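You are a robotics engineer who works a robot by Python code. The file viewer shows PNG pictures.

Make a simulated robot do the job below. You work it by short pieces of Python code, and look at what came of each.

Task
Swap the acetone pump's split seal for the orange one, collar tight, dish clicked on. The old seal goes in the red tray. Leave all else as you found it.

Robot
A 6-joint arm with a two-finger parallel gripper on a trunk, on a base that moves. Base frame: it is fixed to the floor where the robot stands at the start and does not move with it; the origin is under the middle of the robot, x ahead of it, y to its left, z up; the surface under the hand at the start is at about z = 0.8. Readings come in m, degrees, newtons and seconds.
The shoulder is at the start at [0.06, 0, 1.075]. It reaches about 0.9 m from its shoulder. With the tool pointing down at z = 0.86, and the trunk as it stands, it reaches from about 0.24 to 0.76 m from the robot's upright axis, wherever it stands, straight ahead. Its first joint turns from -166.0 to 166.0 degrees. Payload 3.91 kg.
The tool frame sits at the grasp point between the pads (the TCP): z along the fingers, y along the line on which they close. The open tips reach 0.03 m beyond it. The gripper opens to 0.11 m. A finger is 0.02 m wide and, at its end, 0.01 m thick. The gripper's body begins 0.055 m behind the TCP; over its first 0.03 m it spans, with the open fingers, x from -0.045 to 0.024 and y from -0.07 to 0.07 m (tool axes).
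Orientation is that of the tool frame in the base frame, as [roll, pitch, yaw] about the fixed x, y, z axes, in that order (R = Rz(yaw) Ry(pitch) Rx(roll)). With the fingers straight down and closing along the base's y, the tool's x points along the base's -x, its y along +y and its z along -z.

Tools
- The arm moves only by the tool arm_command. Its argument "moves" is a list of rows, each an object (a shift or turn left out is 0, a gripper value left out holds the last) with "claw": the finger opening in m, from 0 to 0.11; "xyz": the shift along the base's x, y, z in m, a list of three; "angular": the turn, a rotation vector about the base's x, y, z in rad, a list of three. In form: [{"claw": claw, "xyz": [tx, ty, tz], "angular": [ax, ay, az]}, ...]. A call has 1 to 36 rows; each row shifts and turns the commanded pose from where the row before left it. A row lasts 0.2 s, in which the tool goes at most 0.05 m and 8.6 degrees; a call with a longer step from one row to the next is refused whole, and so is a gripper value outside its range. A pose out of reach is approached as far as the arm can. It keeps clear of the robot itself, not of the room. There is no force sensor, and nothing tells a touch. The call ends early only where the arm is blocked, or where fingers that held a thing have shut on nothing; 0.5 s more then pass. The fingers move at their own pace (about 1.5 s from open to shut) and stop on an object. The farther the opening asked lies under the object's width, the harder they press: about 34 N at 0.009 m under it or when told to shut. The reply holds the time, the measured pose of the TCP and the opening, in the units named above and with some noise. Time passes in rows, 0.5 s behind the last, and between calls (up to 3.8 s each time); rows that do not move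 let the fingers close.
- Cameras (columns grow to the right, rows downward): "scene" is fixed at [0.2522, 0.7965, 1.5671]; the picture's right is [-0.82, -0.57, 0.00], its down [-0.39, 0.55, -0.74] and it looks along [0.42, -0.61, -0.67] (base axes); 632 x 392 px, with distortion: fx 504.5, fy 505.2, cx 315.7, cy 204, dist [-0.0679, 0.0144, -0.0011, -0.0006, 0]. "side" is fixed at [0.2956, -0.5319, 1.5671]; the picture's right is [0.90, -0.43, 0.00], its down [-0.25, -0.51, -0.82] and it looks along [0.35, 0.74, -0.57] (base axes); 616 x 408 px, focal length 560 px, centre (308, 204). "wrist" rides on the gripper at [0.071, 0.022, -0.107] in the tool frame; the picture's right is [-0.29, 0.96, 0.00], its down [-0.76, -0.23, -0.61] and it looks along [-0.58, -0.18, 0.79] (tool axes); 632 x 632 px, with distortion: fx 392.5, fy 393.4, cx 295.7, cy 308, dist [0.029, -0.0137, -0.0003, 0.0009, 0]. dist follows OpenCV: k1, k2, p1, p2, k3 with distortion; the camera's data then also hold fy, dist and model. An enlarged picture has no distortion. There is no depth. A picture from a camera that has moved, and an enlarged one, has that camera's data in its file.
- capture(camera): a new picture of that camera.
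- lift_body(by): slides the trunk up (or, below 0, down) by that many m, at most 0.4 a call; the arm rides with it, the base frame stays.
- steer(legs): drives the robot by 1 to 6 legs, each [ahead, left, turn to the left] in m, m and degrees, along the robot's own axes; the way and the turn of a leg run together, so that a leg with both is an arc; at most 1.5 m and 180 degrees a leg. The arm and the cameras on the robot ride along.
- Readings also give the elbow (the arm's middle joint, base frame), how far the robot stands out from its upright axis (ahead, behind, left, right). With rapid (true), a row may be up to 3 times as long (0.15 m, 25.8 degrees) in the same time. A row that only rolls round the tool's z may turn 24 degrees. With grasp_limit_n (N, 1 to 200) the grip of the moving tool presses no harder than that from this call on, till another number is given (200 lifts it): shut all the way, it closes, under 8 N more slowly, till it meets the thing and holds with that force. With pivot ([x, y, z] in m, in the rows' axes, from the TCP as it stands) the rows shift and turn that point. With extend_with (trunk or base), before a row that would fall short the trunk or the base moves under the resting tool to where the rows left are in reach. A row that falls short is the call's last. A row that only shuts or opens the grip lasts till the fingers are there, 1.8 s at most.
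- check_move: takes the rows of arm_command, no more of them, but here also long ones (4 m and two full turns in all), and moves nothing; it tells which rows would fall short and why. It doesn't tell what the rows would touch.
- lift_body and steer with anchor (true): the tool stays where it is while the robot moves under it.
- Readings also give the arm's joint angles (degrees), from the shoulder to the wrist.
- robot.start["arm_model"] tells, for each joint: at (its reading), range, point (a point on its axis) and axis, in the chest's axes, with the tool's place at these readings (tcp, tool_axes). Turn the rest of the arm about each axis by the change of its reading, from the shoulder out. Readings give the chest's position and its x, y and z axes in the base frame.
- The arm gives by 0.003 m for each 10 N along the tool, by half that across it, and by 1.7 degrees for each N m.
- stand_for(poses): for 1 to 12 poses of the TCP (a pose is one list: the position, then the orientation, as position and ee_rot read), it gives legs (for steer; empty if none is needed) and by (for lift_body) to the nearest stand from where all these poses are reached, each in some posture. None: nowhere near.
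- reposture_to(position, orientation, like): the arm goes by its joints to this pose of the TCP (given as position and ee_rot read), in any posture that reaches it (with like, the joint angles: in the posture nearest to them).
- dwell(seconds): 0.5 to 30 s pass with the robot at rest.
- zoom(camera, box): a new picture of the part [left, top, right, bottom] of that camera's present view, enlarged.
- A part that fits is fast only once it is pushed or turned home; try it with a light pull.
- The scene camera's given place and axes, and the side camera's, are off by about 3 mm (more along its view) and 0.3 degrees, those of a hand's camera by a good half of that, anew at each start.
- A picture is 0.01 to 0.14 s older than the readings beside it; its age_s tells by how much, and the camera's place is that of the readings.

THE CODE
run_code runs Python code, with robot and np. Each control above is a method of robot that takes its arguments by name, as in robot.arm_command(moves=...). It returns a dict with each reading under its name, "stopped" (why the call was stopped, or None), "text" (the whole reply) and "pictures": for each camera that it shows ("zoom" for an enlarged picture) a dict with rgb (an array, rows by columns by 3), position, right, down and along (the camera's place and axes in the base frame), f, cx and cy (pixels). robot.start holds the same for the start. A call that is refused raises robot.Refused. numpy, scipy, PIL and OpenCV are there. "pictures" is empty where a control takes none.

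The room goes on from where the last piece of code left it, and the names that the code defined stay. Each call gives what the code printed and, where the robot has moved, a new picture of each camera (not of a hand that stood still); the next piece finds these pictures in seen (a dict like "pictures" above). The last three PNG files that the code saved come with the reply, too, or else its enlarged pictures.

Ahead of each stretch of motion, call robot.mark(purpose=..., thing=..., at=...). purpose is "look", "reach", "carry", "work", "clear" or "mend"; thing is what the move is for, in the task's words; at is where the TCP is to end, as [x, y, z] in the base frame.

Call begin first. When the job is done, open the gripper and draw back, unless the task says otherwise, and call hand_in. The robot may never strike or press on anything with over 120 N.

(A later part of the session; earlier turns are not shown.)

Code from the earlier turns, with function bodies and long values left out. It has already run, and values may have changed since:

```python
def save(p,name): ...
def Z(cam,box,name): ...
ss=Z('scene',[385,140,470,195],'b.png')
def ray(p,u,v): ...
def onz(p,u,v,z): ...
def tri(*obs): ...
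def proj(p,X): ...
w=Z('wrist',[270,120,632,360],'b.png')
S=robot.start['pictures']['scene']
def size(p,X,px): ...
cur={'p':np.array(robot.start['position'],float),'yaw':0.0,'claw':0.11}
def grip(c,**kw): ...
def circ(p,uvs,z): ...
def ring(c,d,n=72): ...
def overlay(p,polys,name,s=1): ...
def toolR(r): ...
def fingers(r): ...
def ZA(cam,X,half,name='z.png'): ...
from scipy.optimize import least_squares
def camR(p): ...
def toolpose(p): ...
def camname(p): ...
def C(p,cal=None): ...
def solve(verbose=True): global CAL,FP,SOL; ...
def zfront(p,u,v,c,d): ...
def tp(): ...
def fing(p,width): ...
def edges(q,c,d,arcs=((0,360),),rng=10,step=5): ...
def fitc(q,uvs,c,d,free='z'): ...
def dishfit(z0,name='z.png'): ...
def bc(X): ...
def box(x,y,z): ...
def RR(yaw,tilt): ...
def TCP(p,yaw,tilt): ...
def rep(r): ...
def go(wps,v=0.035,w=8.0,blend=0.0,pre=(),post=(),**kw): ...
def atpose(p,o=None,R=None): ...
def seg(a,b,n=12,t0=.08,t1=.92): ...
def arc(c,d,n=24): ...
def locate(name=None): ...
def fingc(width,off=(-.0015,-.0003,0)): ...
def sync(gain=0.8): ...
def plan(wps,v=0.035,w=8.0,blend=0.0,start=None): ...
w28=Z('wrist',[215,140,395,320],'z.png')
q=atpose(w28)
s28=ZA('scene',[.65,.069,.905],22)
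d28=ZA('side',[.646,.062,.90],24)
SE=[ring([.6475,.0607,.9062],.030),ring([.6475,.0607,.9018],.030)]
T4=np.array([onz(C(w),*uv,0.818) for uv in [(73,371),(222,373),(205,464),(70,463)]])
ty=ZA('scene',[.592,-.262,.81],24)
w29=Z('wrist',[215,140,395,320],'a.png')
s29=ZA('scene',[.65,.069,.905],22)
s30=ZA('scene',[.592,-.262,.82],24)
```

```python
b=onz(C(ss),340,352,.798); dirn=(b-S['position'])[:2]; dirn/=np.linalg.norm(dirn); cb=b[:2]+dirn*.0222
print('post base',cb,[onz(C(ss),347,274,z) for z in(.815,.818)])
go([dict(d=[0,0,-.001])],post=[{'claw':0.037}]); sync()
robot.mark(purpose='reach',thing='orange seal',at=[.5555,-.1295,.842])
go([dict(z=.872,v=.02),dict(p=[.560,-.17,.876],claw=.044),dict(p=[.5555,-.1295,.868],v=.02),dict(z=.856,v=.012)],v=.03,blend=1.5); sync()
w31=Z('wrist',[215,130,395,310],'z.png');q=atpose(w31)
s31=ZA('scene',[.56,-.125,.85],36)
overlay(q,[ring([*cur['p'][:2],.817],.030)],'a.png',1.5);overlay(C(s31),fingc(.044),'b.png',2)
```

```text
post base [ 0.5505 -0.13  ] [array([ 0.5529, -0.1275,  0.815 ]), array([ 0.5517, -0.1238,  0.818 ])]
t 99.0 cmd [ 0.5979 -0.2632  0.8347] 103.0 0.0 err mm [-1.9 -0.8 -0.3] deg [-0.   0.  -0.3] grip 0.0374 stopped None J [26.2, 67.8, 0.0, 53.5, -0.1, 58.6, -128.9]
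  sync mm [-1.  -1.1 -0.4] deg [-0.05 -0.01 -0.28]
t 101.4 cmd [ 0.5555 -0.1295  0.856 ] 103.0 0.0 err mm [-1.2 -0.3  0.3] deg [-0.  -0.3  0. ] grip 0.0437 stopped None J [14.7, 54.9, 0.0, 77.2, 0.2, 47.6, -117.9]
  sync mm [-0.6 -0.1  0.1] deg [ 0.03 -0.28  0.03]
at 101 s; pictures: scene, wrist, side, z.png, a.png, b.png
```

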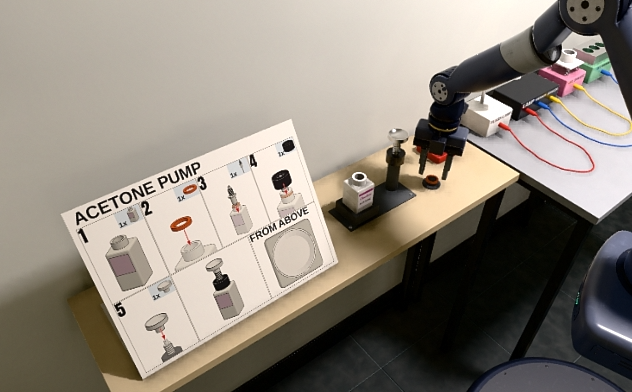

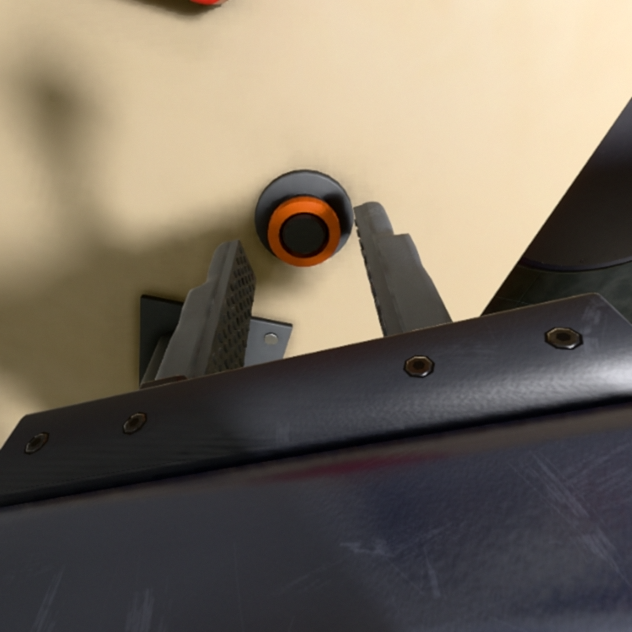

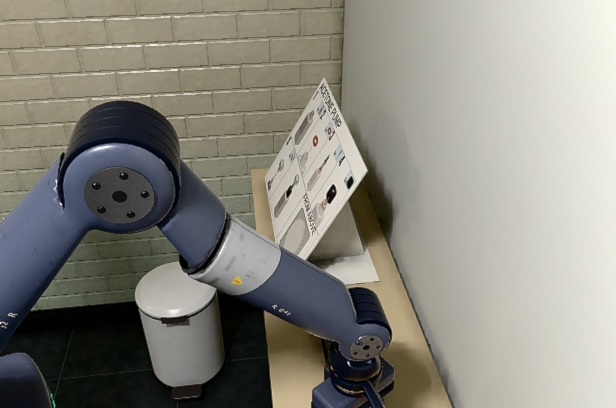

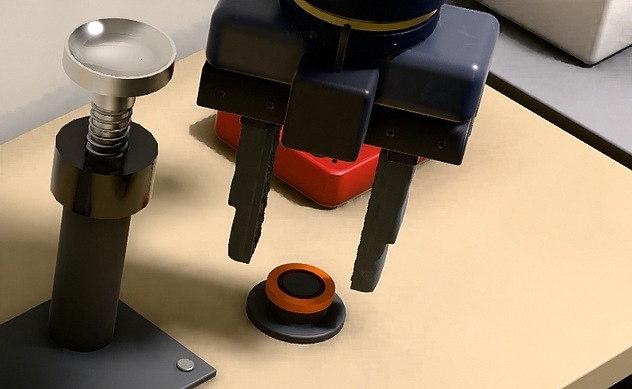

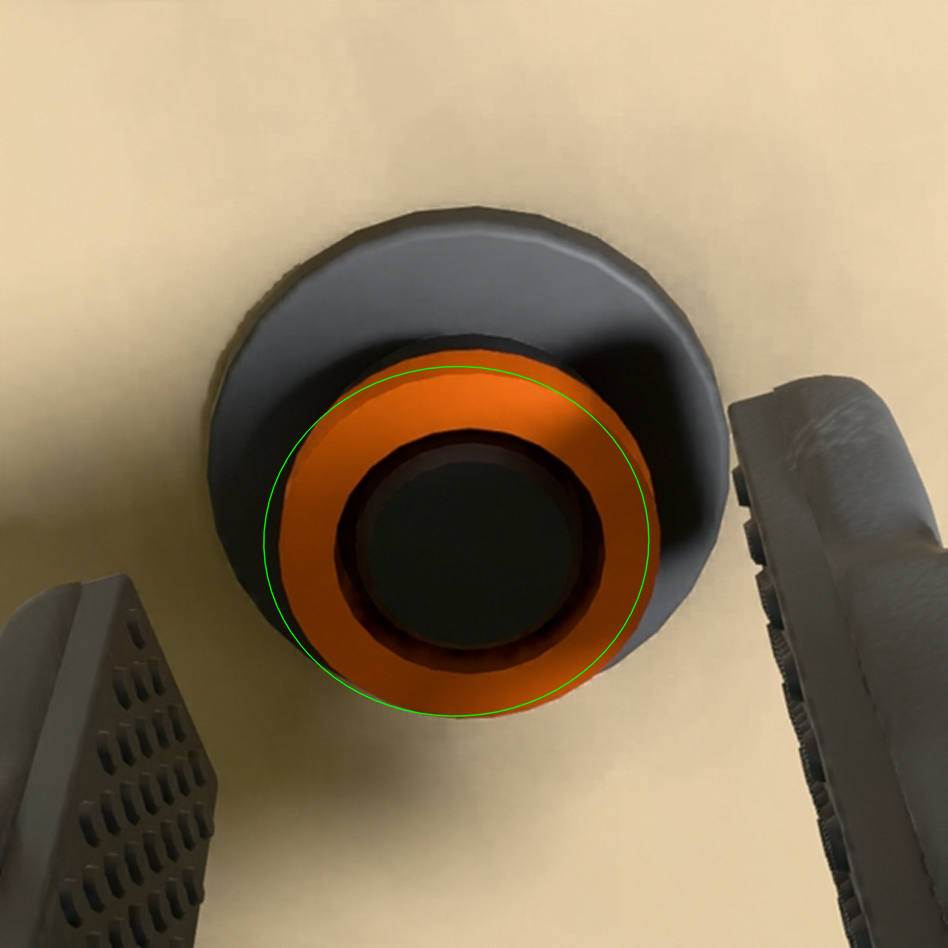

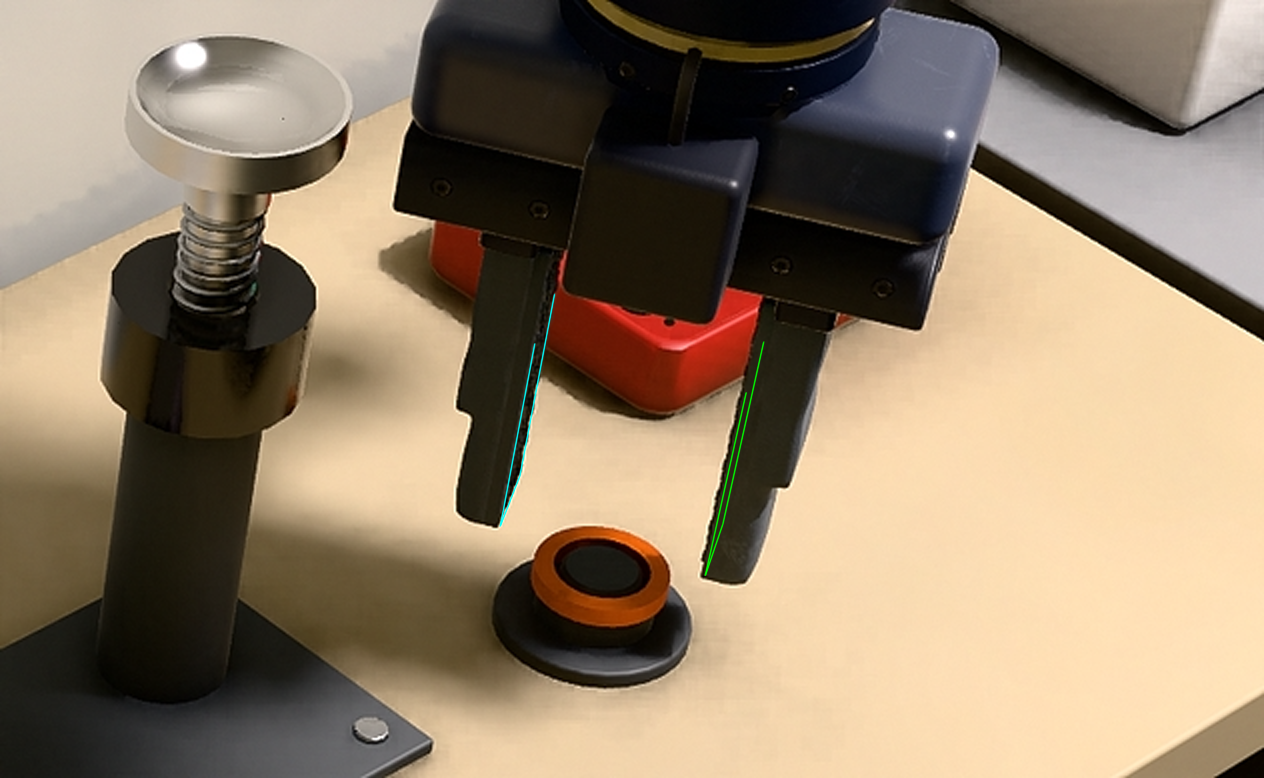

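```python
q=atpose(w31)
sq=dict(C(s31)); sq['position']=sq['position']+[.0015,.0003,0]
c0=onz(q,470/1.5,549/1.5,.816)
ei=edges(q,c0,.021,rng=5); eo=edges(q,c0,.030,arcs=((0,175),),rng=5)
fi=fitc(q,ei,c0,.021,'d'); fo=fitc(q,eo,c0,.030,'d'); print(fi,fo)
u,v=proj(q,fi[0])[0]; print(tri((q,u,v),(sq,602/2,568/2)))
q28=atpose(w28,np.array([.6495,.0616,.9332]),RR(103,0)); c1=onz(q28,458/1.5,575/1.5,.9063)
print('old',fitc(q28,edges(q28,c1,.021,arcs=((190,350),),rng=5),c1,.021,'d'),fitc(q28,edges(q28,c1,.030,arcs=((0,150),),rng=5),c1,.030,'d'))
print(cur)
```

```text
(array([ 0.554 , -0.1285,  0.816 ]), 0.0212, 0.03) (array([ 0.554 , -0.1286,  0.816 ]), 0.0299, 0.02)
(array([ 0.5542, -0.1279,  0.8148]), [0.0002, 0.0002])
old (array([0.6494, 0.0623, 0.9063]), 0.0216, 0.01) (array([0.6494, 0.0622, 0.9063]), 0.0301, 0.01)
{'p': array([ 0.555 , -0.1295,  0.8561]), 'yaw': np.float64(103.0), 'claw': np.float64(0.044), 'tilt': np.float64(0.0), 'e': array([ 0.0003, -0.0024,  0.0003])}
at 101 s; pictures: none, as the robot has not moved
```

```python
go([dict(p=[.5542,-.1281,.8413])],v=.006); sync()
w32=Z('wrist',[215,140,395,320],'z.png');q=atpose(w32)
def sealfit(q,guess):
    c=np.array(guess,float)
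    for rng in(12,4):
        ei=edges(q,c,.0214,arcs=((190,350),),rng=rng); eo=edges(q,c,.0301,arcs=((40,140),),rng=rng)
        c=(fitc(q,ei,c,.0214,'n')[0]+fitc(q,eo,c,.0301,'n')[0])/2
    ei=edges(q,c,.0214,rng=3)
    return fitc(q,ei,c,.0214,'z'),fitc(q,ei,c,.0214,'d')
f=sealfit(q,[*cur['p'][:2],.8148]); print(f, f[0][0]-cur['p'])
overlay(q,[ring([*cur['p'][:2],cur['p'][2]-.0269],.030)],'a.png',1.5)
off=f[1][0]-cur['p']
if np.linalg.norm(off[:2])<.0013 and abs(cur['p'][2]-.8417)<.0008:
    grip(0.0,grasp_limit_n=14); sync(.5)
    w33=Z('wrist',[215,140,395,320],'z.png');q=atpose(w33)
    f=sealfit(q,[*cur['p'][:2],.8148]); print(f, f[0][0]-cur['p'])
    overlay(q,[ring([*cur['p'][:2],cur['p'][2]-.0269],.030)],'b.png',1.5)
```

```text
t 102.5 cmd [ 0.5542 -0.1281  0.8413] 103.0 0.0 err mm [0.5 0.2 1.9] deg [-0.  -0.3  0.1] grip 0.0437 stopped None J [14.6, 56.4, 0.0, 77.4, 0.2, 45.9, -117.8]
  sync mm [0.4 0.8 1.4] deg [ 0.07 -0.28  0.05]
((array([ 0.5547, -0.1274,  0.816 ]), 0.0214, 0.03), (array([ 0.5547, -0.1267,  0.8148]), 0.0216, 0.03)) [ 0.0002  0.0001 -0.0264]
t 104.5 cmd [ 0.5545 -0.1275  0.8424] 103.0 0.0 err mm [-0.  -0.3 -1.6] deg [ 0.  -0.1  0.1] grip 0.0285 stopped None J [14.5, 56.6, 0.0, 77.3, 0.0, 46.0, -117.5]
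  sync mm [ 0.1  0.2 -1.7] deg [ 0.03 -0.11  0.05]
((array([ 0.5546, -0.1268,  0.816 ]), 0.0214, 0.04), (array([ 0.5546, -0.1262,  0.8148]), 0.0216, 0.04)) [ 0.      0.0005 -0.0256]
at 105 s; pictures: scene, wrist, side, a.png, z.png, b.png
```

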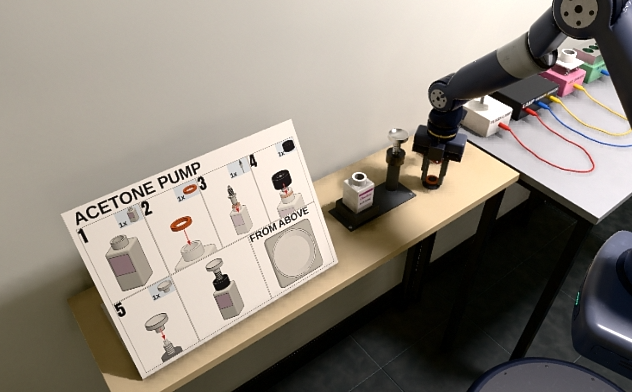

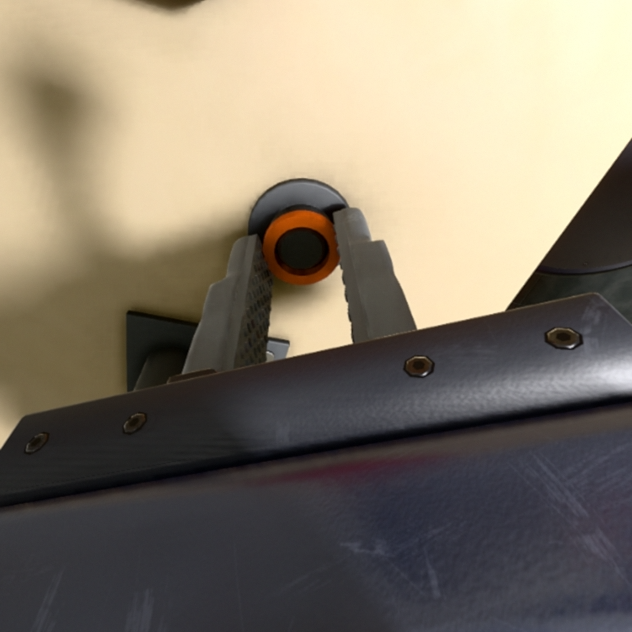

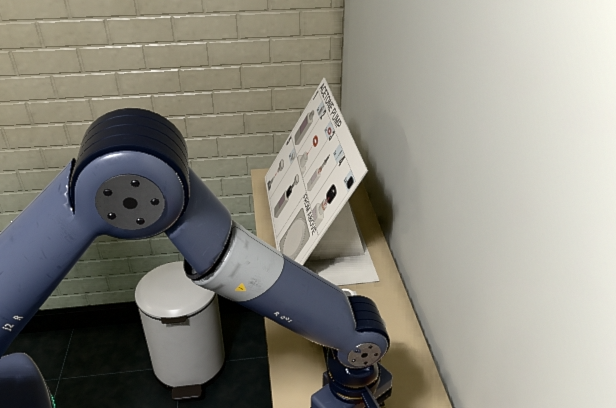

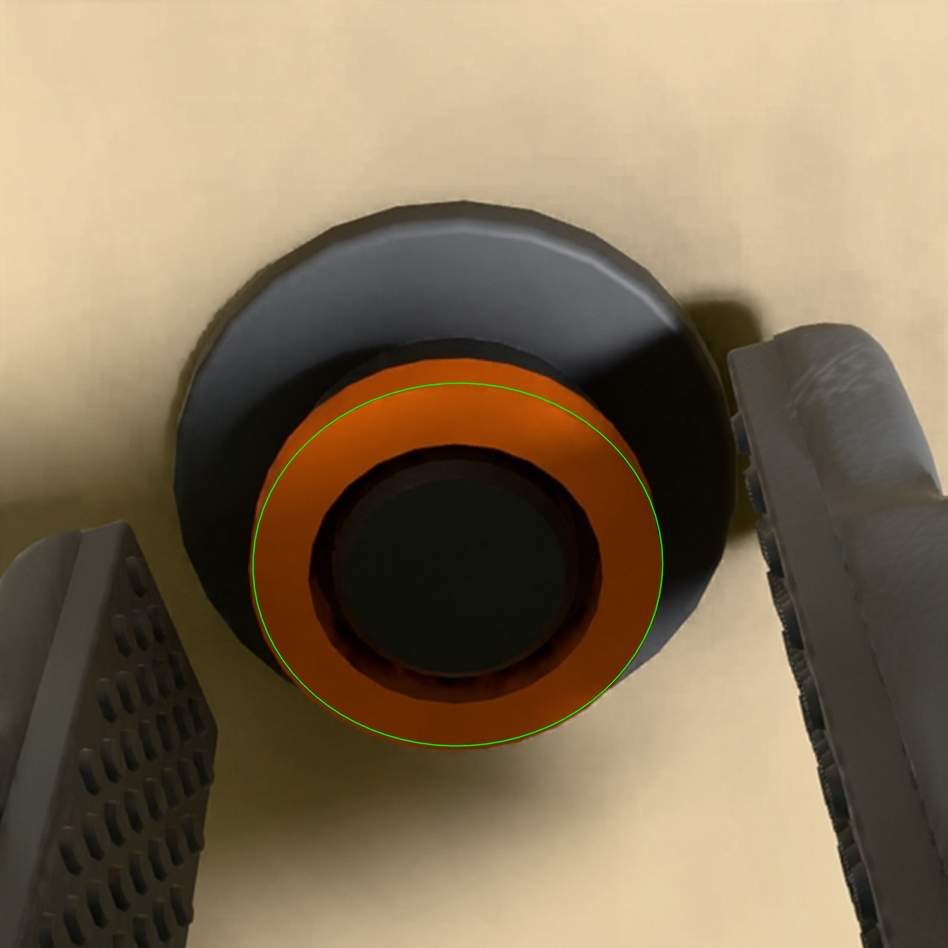

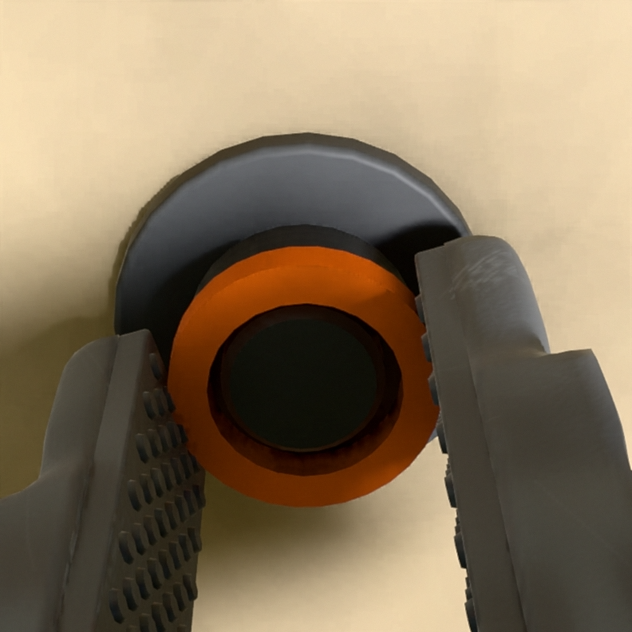

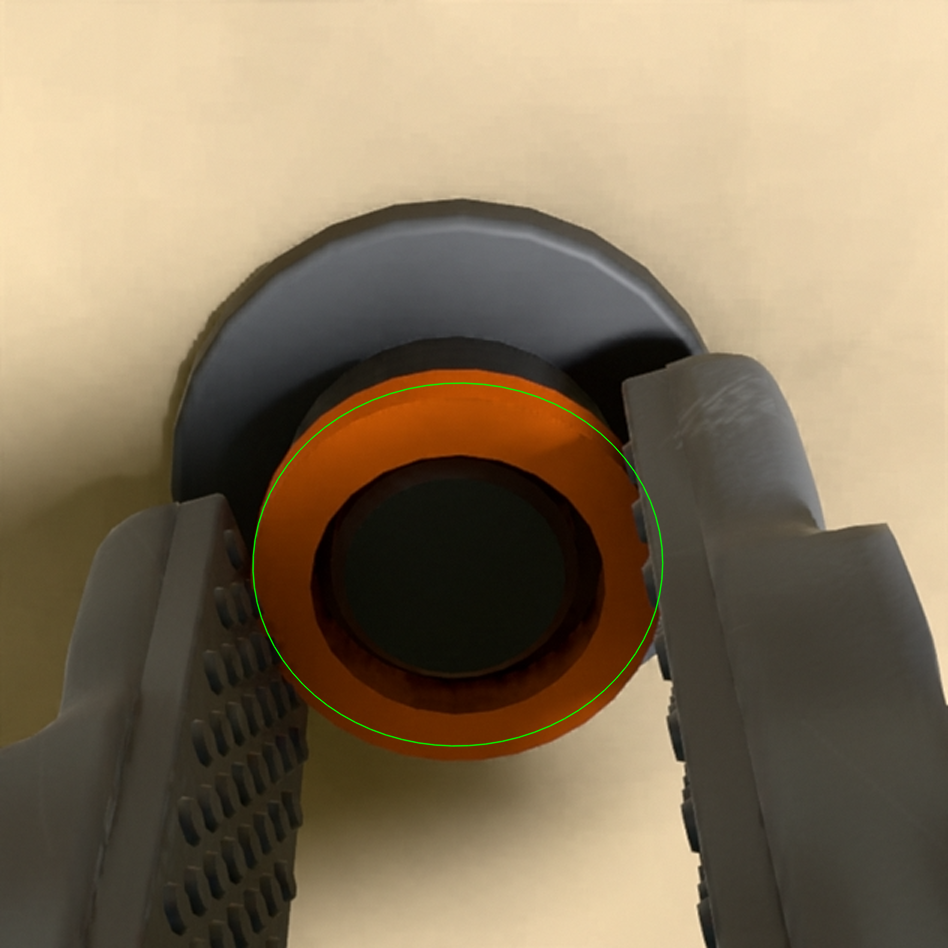

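```python
robot.mark(purpose='carry',thing='orange seal',at=[.6487,.0605,.933])
go([dict(d=[0,0,.012],v=.007),dict(p=[.555,-.126,.95]),dict(p=[.575,-.09,1.008]),dict(p=[.635,.03,1.005]),dict(p=[.6485,.0607,.965],v=.022),dict(z=.940,v=.011)],v=.032,blend=1.8); sync()
w34=Z('wrist',[235,165,375,305],'a.png');q=atpose(w34)
s34=ZA('scene',[.65,.069,.905],22);d34=ZA('side',[.646,.062,.90],24)
f=sealfit(q,cur['p']+[0,.001,-.0265]); print(f, f[0][0]-cur['p'])
overlay(q,[],'a.png',1.5);overlay(C(s34),[],'b.png',2);overlay(C(d34),[],'c.png',2)
```

```text
t 108.6 cmd [0.6485 0.0607 0.94  ] 103.0 0.0 err mm [-0.6  1.6 -1.6] deg [ 0.  -0.1  0.2] grip 0.0284 stopped None J [-6.0, 57.2, 0.0, 54.7, 0.0, 68.0, -97.1]
  sync mm [ 0.2  2.  -1.7] deg [ 0.02 -0.08  0.1 ]
((array([0.6487, 0.0625, 0.9135]), 0.0214, 0.04), (array([0.6487, 0.0633, 0.9121]), 0.0216, 0.04)) [ 0.      0.0002 -0.0252]
at 109 s; pictures: scene, wrist, side, a.png, b.png, c.png
```

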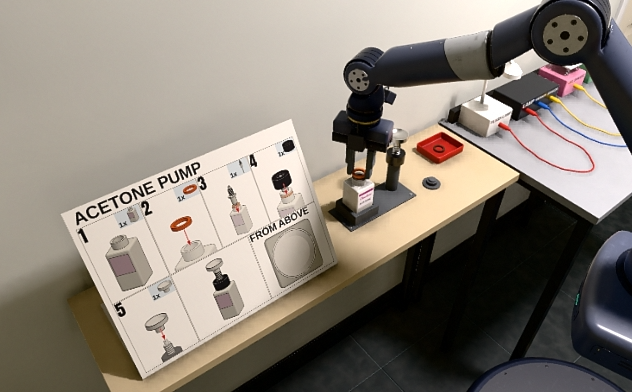

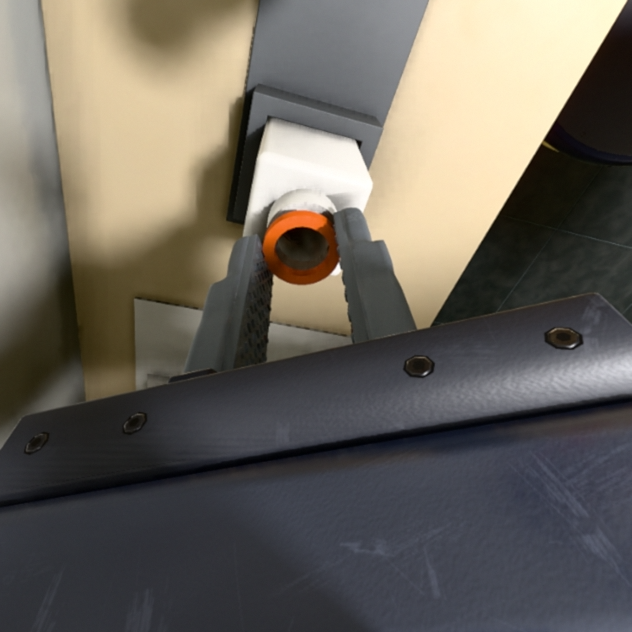

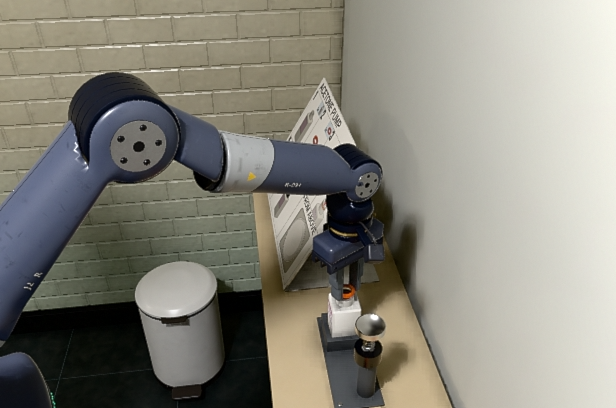

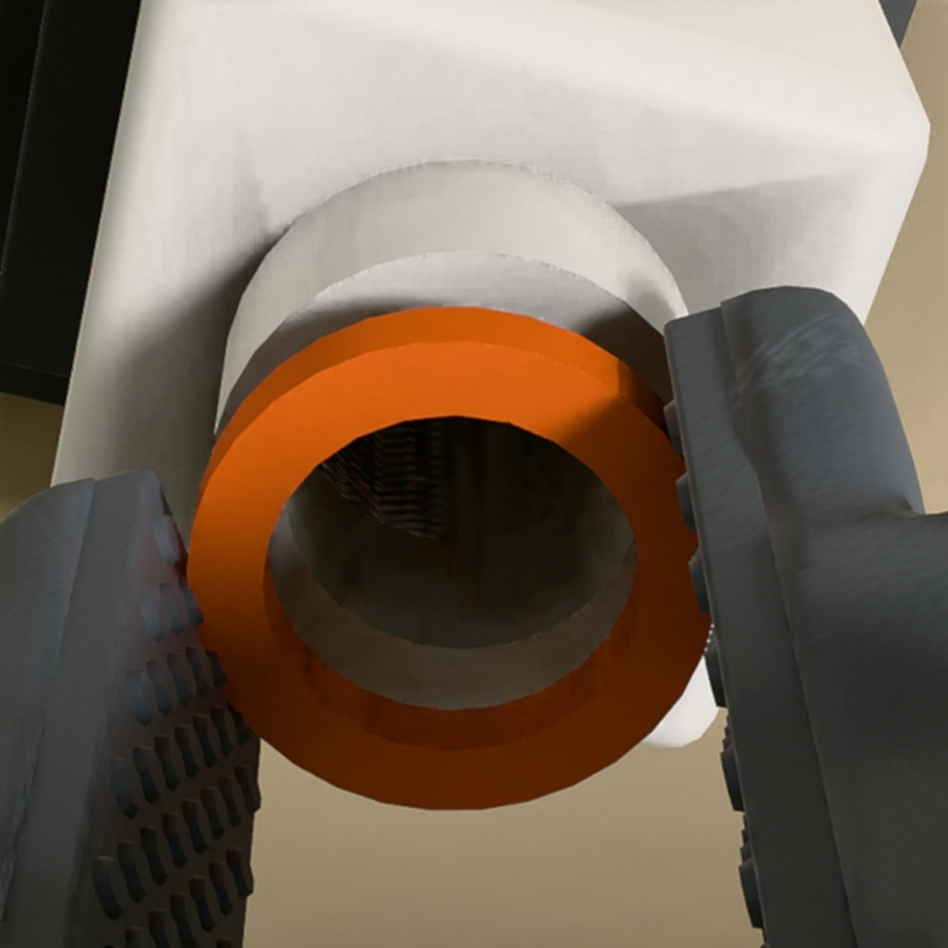

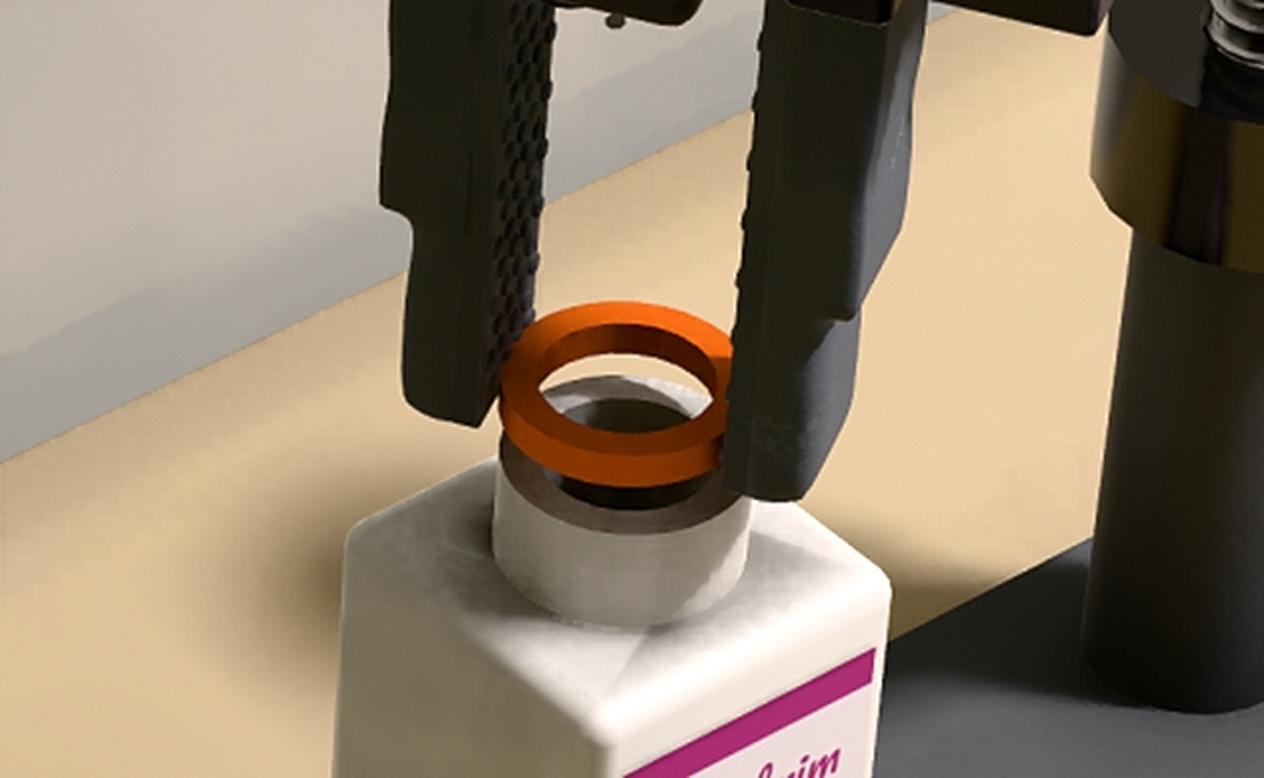

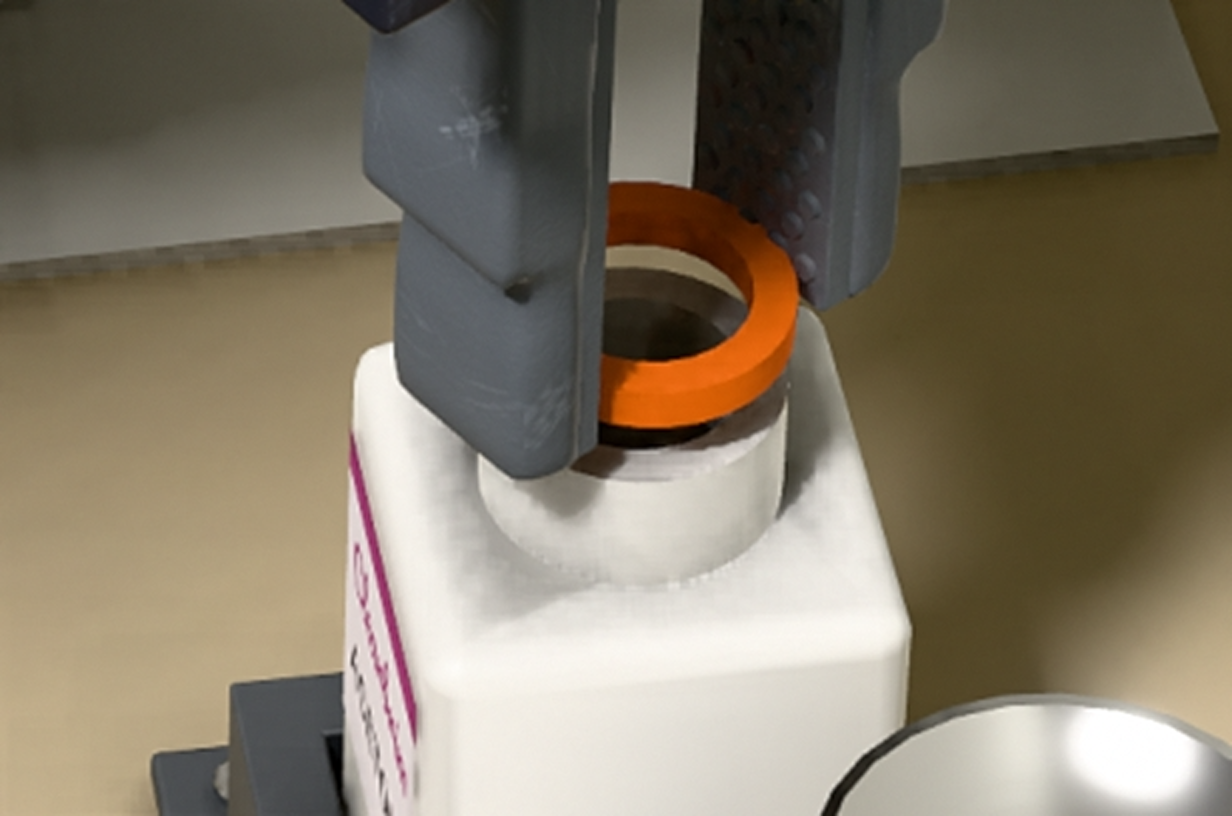

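```python
def fitm(obs,c):
    # obs: list of (q, uvs, d, dz)
    pre=[]
    for q,uvs,d,dz in obs:
        rs=[ray(q,u,v) for u,v in uvs]; pre.append((np.array([r[0] for r in rs]),np.array([r[1] for r in rs]),d,dz))
    def f(x):
        out=[]
        for O,D,d,dz in pre:
            P=O+D*((x[2]+dz-O[:,2])/D[:,2])[:,None]; out.append((np.linalg.norm(P[:,:2]-x[:2],axis=1)-d/2)*1000)
        return np.concatenate(out)
    s=least_squares(f,c,x_scale=.001,loss='cauchy',f_scale=.15); return s.x,round(float(np.median(np.abs(f(s.x)))),2)
def track(spec,c,rngs=(6,3,2)):
    c=np.array(c,float)
    for rng in rngs:
        c,m=fitm([(q,edges(q,c+[0,0,dz],d,arcs,rng),d,dz) for q,d,dz,arcs in spec],c)
    return c,m
qs,qd=C(s34),C(d34)
cs,m=track([(qs,.0301,0,((230,370),)),(qs,.0214,0,((-130,170),)),(qd,.0301,0,((-40,70),)),(qd,.0214,0,((-130,70),))],[.6473,.0615,.9128]);print('seal',cs,m)
cn,m=track([(qs,.0305,0,((40,170),(270,320))),(qs,.0214,0,((70,160),(260,330))),(qd,.0305,0,((215,320),(30,65))),(qd,.0214,0,((230,290),(10,70)))],[.6470,.0612,.9015]);print('neck',cn,m)
print(cn-cs)
q=atpose(w34)
print('wrist neck outer',fitc(q,np.array([(462,252),(380,265),(310,301),(255,354),(225,405),(540,262),(610,293),(660,335)])/1.5,[.648,.062,.9016],.0305,'n'),
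 'inner',fitc(q,np.array([(290,505),(305,560),(350,613),(400,638),(460,648),(530,635),(590,598),(625,555)])/1.5,[.648,.062,.9016],.0214,'n'))
for p,n in((qs,'b.png'),(qd,'c.png')): overlay(p,[ring(cs,.0301),ring(cn,.0305),ring(cn,.0214)],n,2)
```

```text
seal [0.6476 0.0617 0.9131] 0.1
neck [0.647  0.0614 0.9018] 0.11
[-0.0006 -0.0003 -0.0112]
wrist neck outer (array([0.6479, 0.0628, 0.9016]), 0.0305, 0.02) inner (array([0.6478, 0.0627, 0.9016]), 0.0214, 0.04)
at 109 s; pictures: b.png, c.png
```

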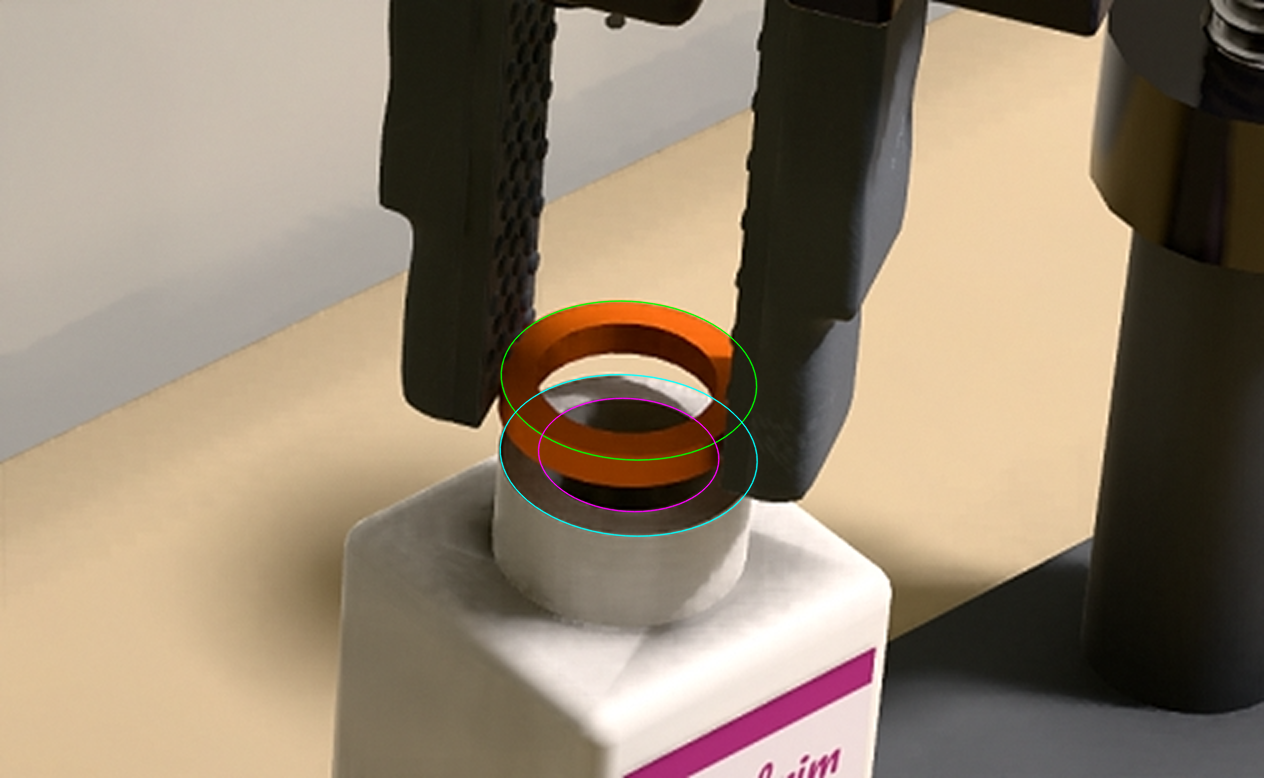

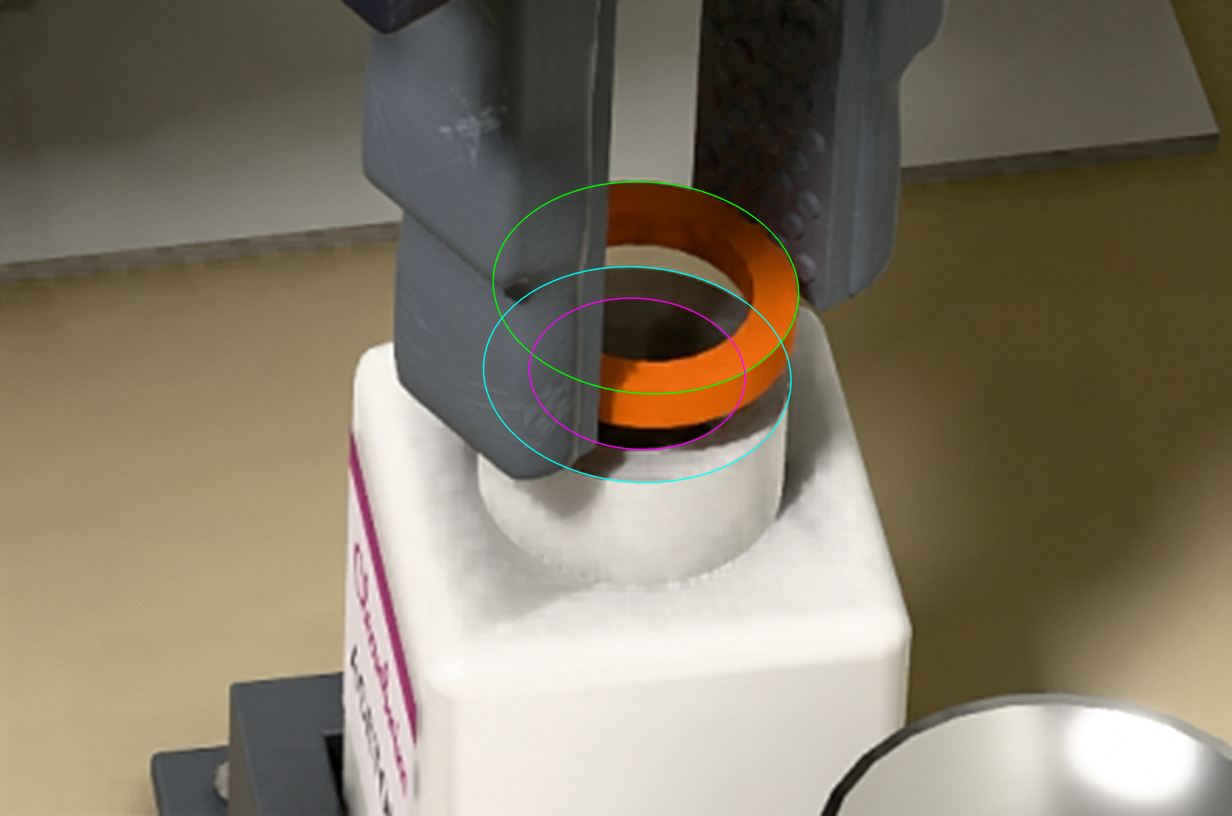

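```python
cur['e']=np.zeros(3)
go([dict(d=[-.0007,-.0003,-.0035]),dict(d=[0,0,-.0037])],v=.003); sync(.5)
def sealcheck(z=.9062):
    s=ZA('scene',[.65,.069,.905],22);d=ZA('side',[.646,.062,.90],24);qs,qd=C(s),C(d)
    cs,m=track([(qs,.0301,0,((230,370),)),(qs,.0214,0,((-130,170),)),(qd,.0301,0,((-40,70),)),(qd,.0214,0,((-130,70),))],[*cn[:2],z]);print('seal',cs,m,'from neck mm',((cs-cn)*1000).round(1))
    wz=Z('wrist',[235,165,375,305],'a.png');overlay(wz,[],'a.png',1.5)
    for p,n in((qs,'b.png'),(qd,'c.png')): overlay(p,[ring([*cn[:2],.8875],.0305)],n,2)
    return cs
cs=sealcheck()
```

```text
t 109.7 cmd [0.648  0.062  0.9314] 103.0 0.0 err mm [ 0.1 -1.4  0.4] deg [-0.   0.   0.2] grip 0.0285 stopped None J [-5.9, 57.6, 0.0, 55.1, 0.0, 67.3, -97.2]
  sync mm [ 0.1 -0.8  1.1] deg [0.02 0.02 0.15]
seal [0.6466 0.0609 0.9073] 0.1 from neck mm [-0.3 -0.5  5.5]
at 110 s; pictures: scene, wrist, side, a.png, b.png, c.png
```

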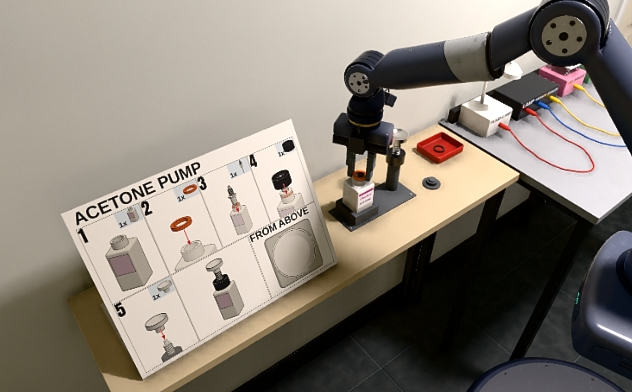

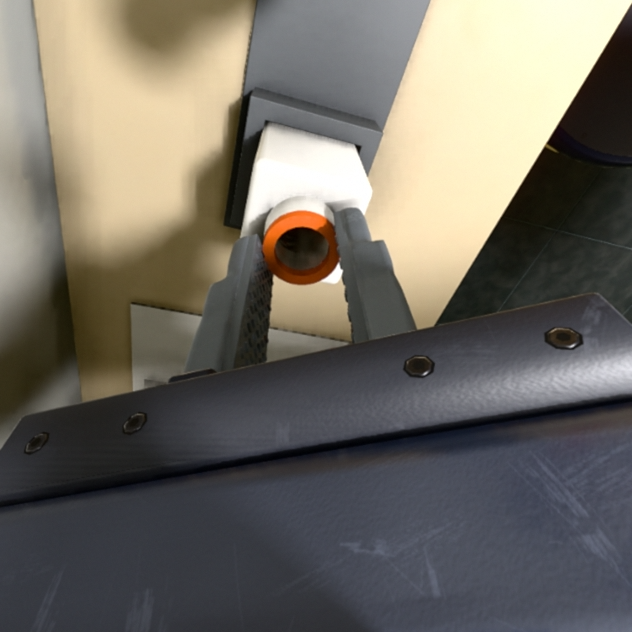

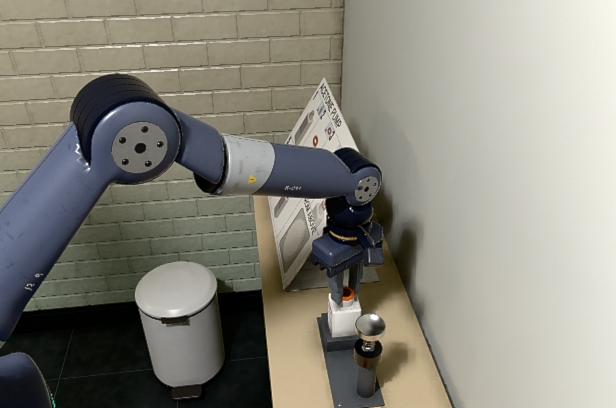

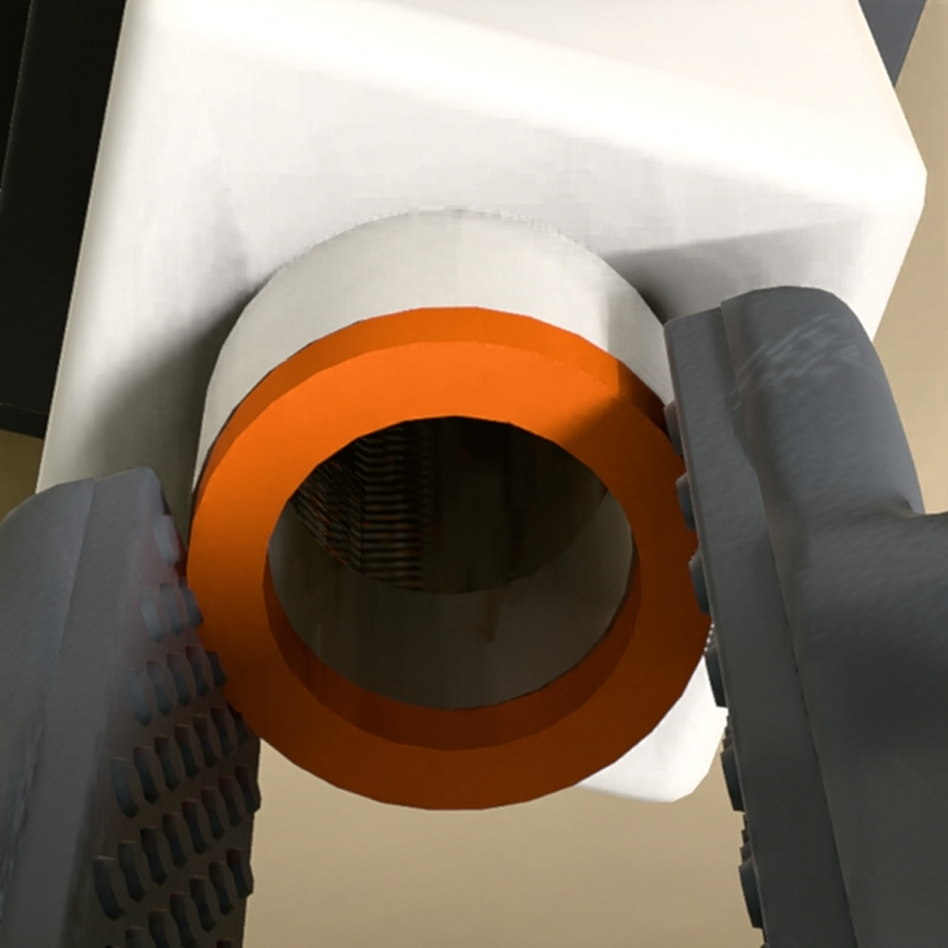

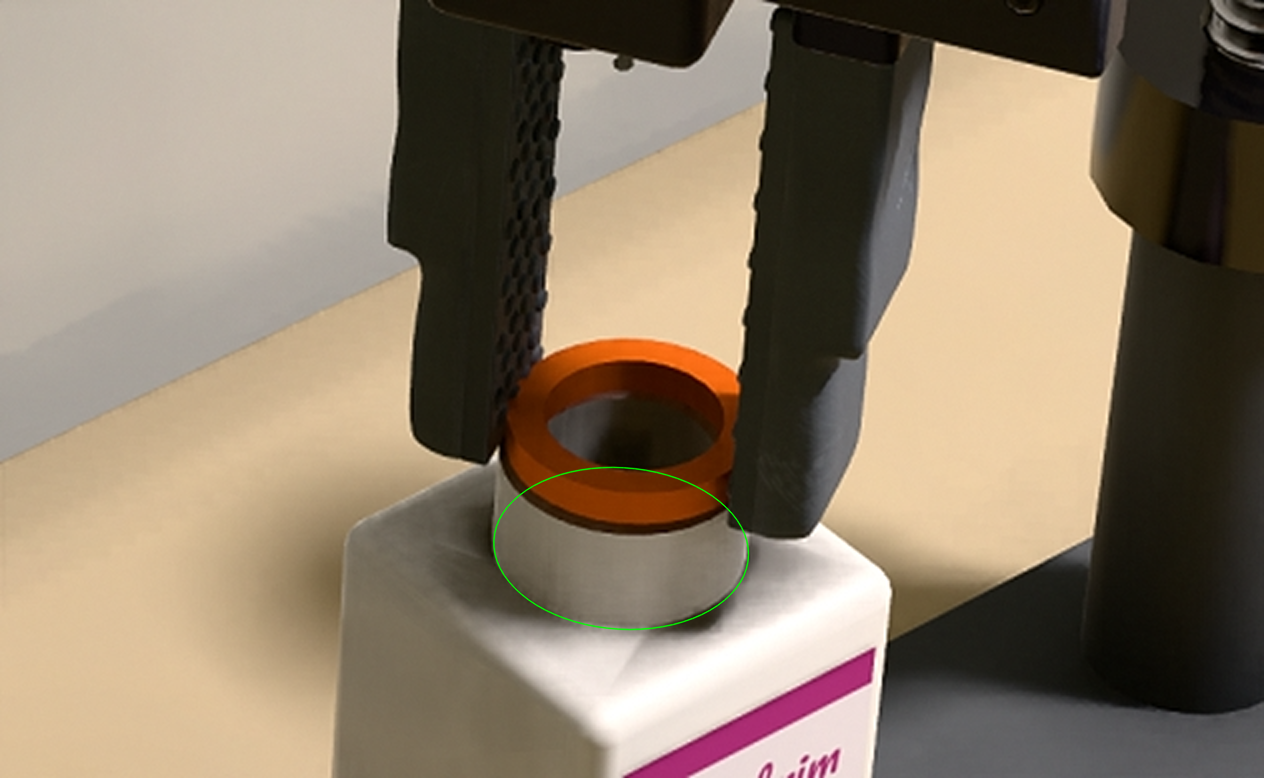

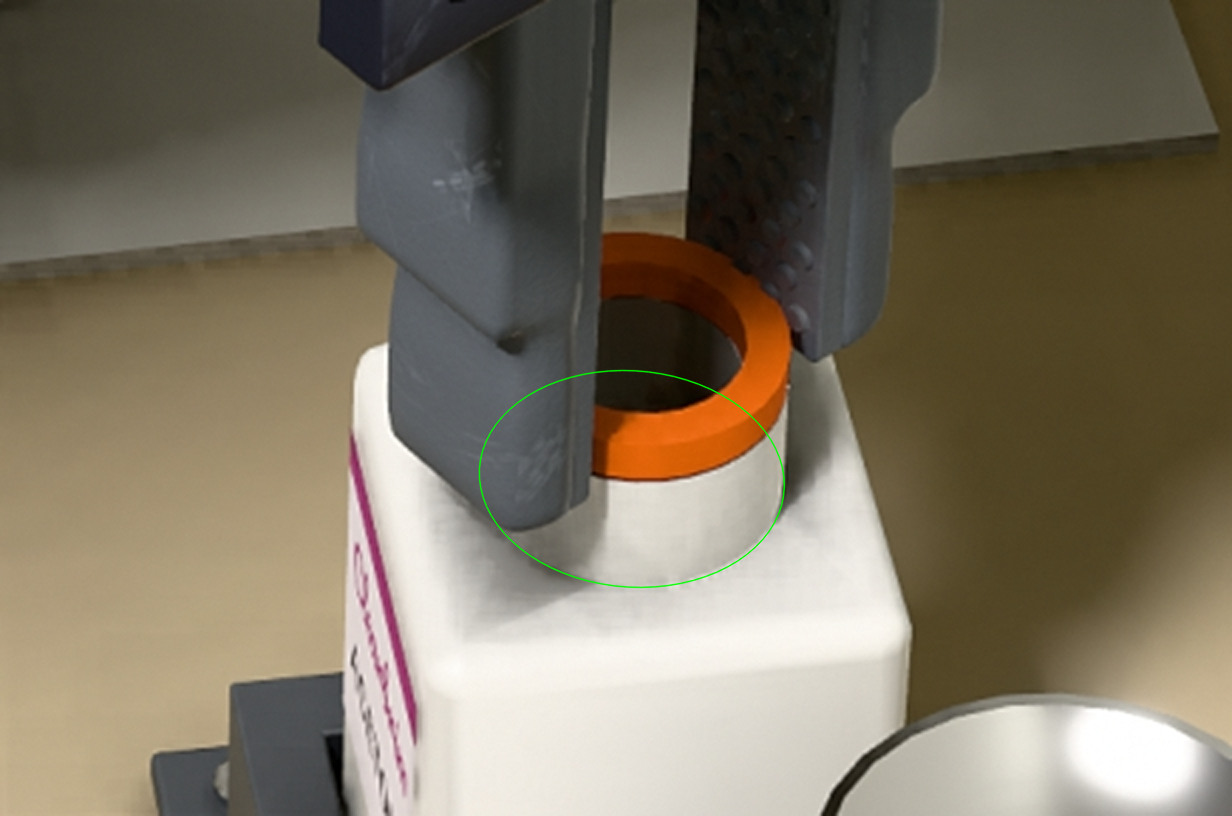

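```python
cur['e']=np.zeros(3)
go([dict(d=[.0003,.0005,-.0002],n=1),dict(d=[0,0,-.0015],n=1)],v=.003); sync(.5)
cs=sealcheck(.9068)
```

```text
t 110.6 cmd [0.6483 0.0621 0.9303] 103.0 0.0 err mm [-0.6 -0.2  3.5] deg [-0.   0.   0.2] grip 0.0285 stopped None J [-6.0, 57.7, 0.0, 54.9, 0.0, 67.4, -97.1]
  sync mm [0.3 0.  2.5] deg [-0.02 -0.03  0.08]
seal [0.6471 0.0616 0.9073] 0.14 from neck mm [0.1 0.2 5.4]
at 111 s; pictures: scene, wrist, side, a.png, b.png, c.png
```

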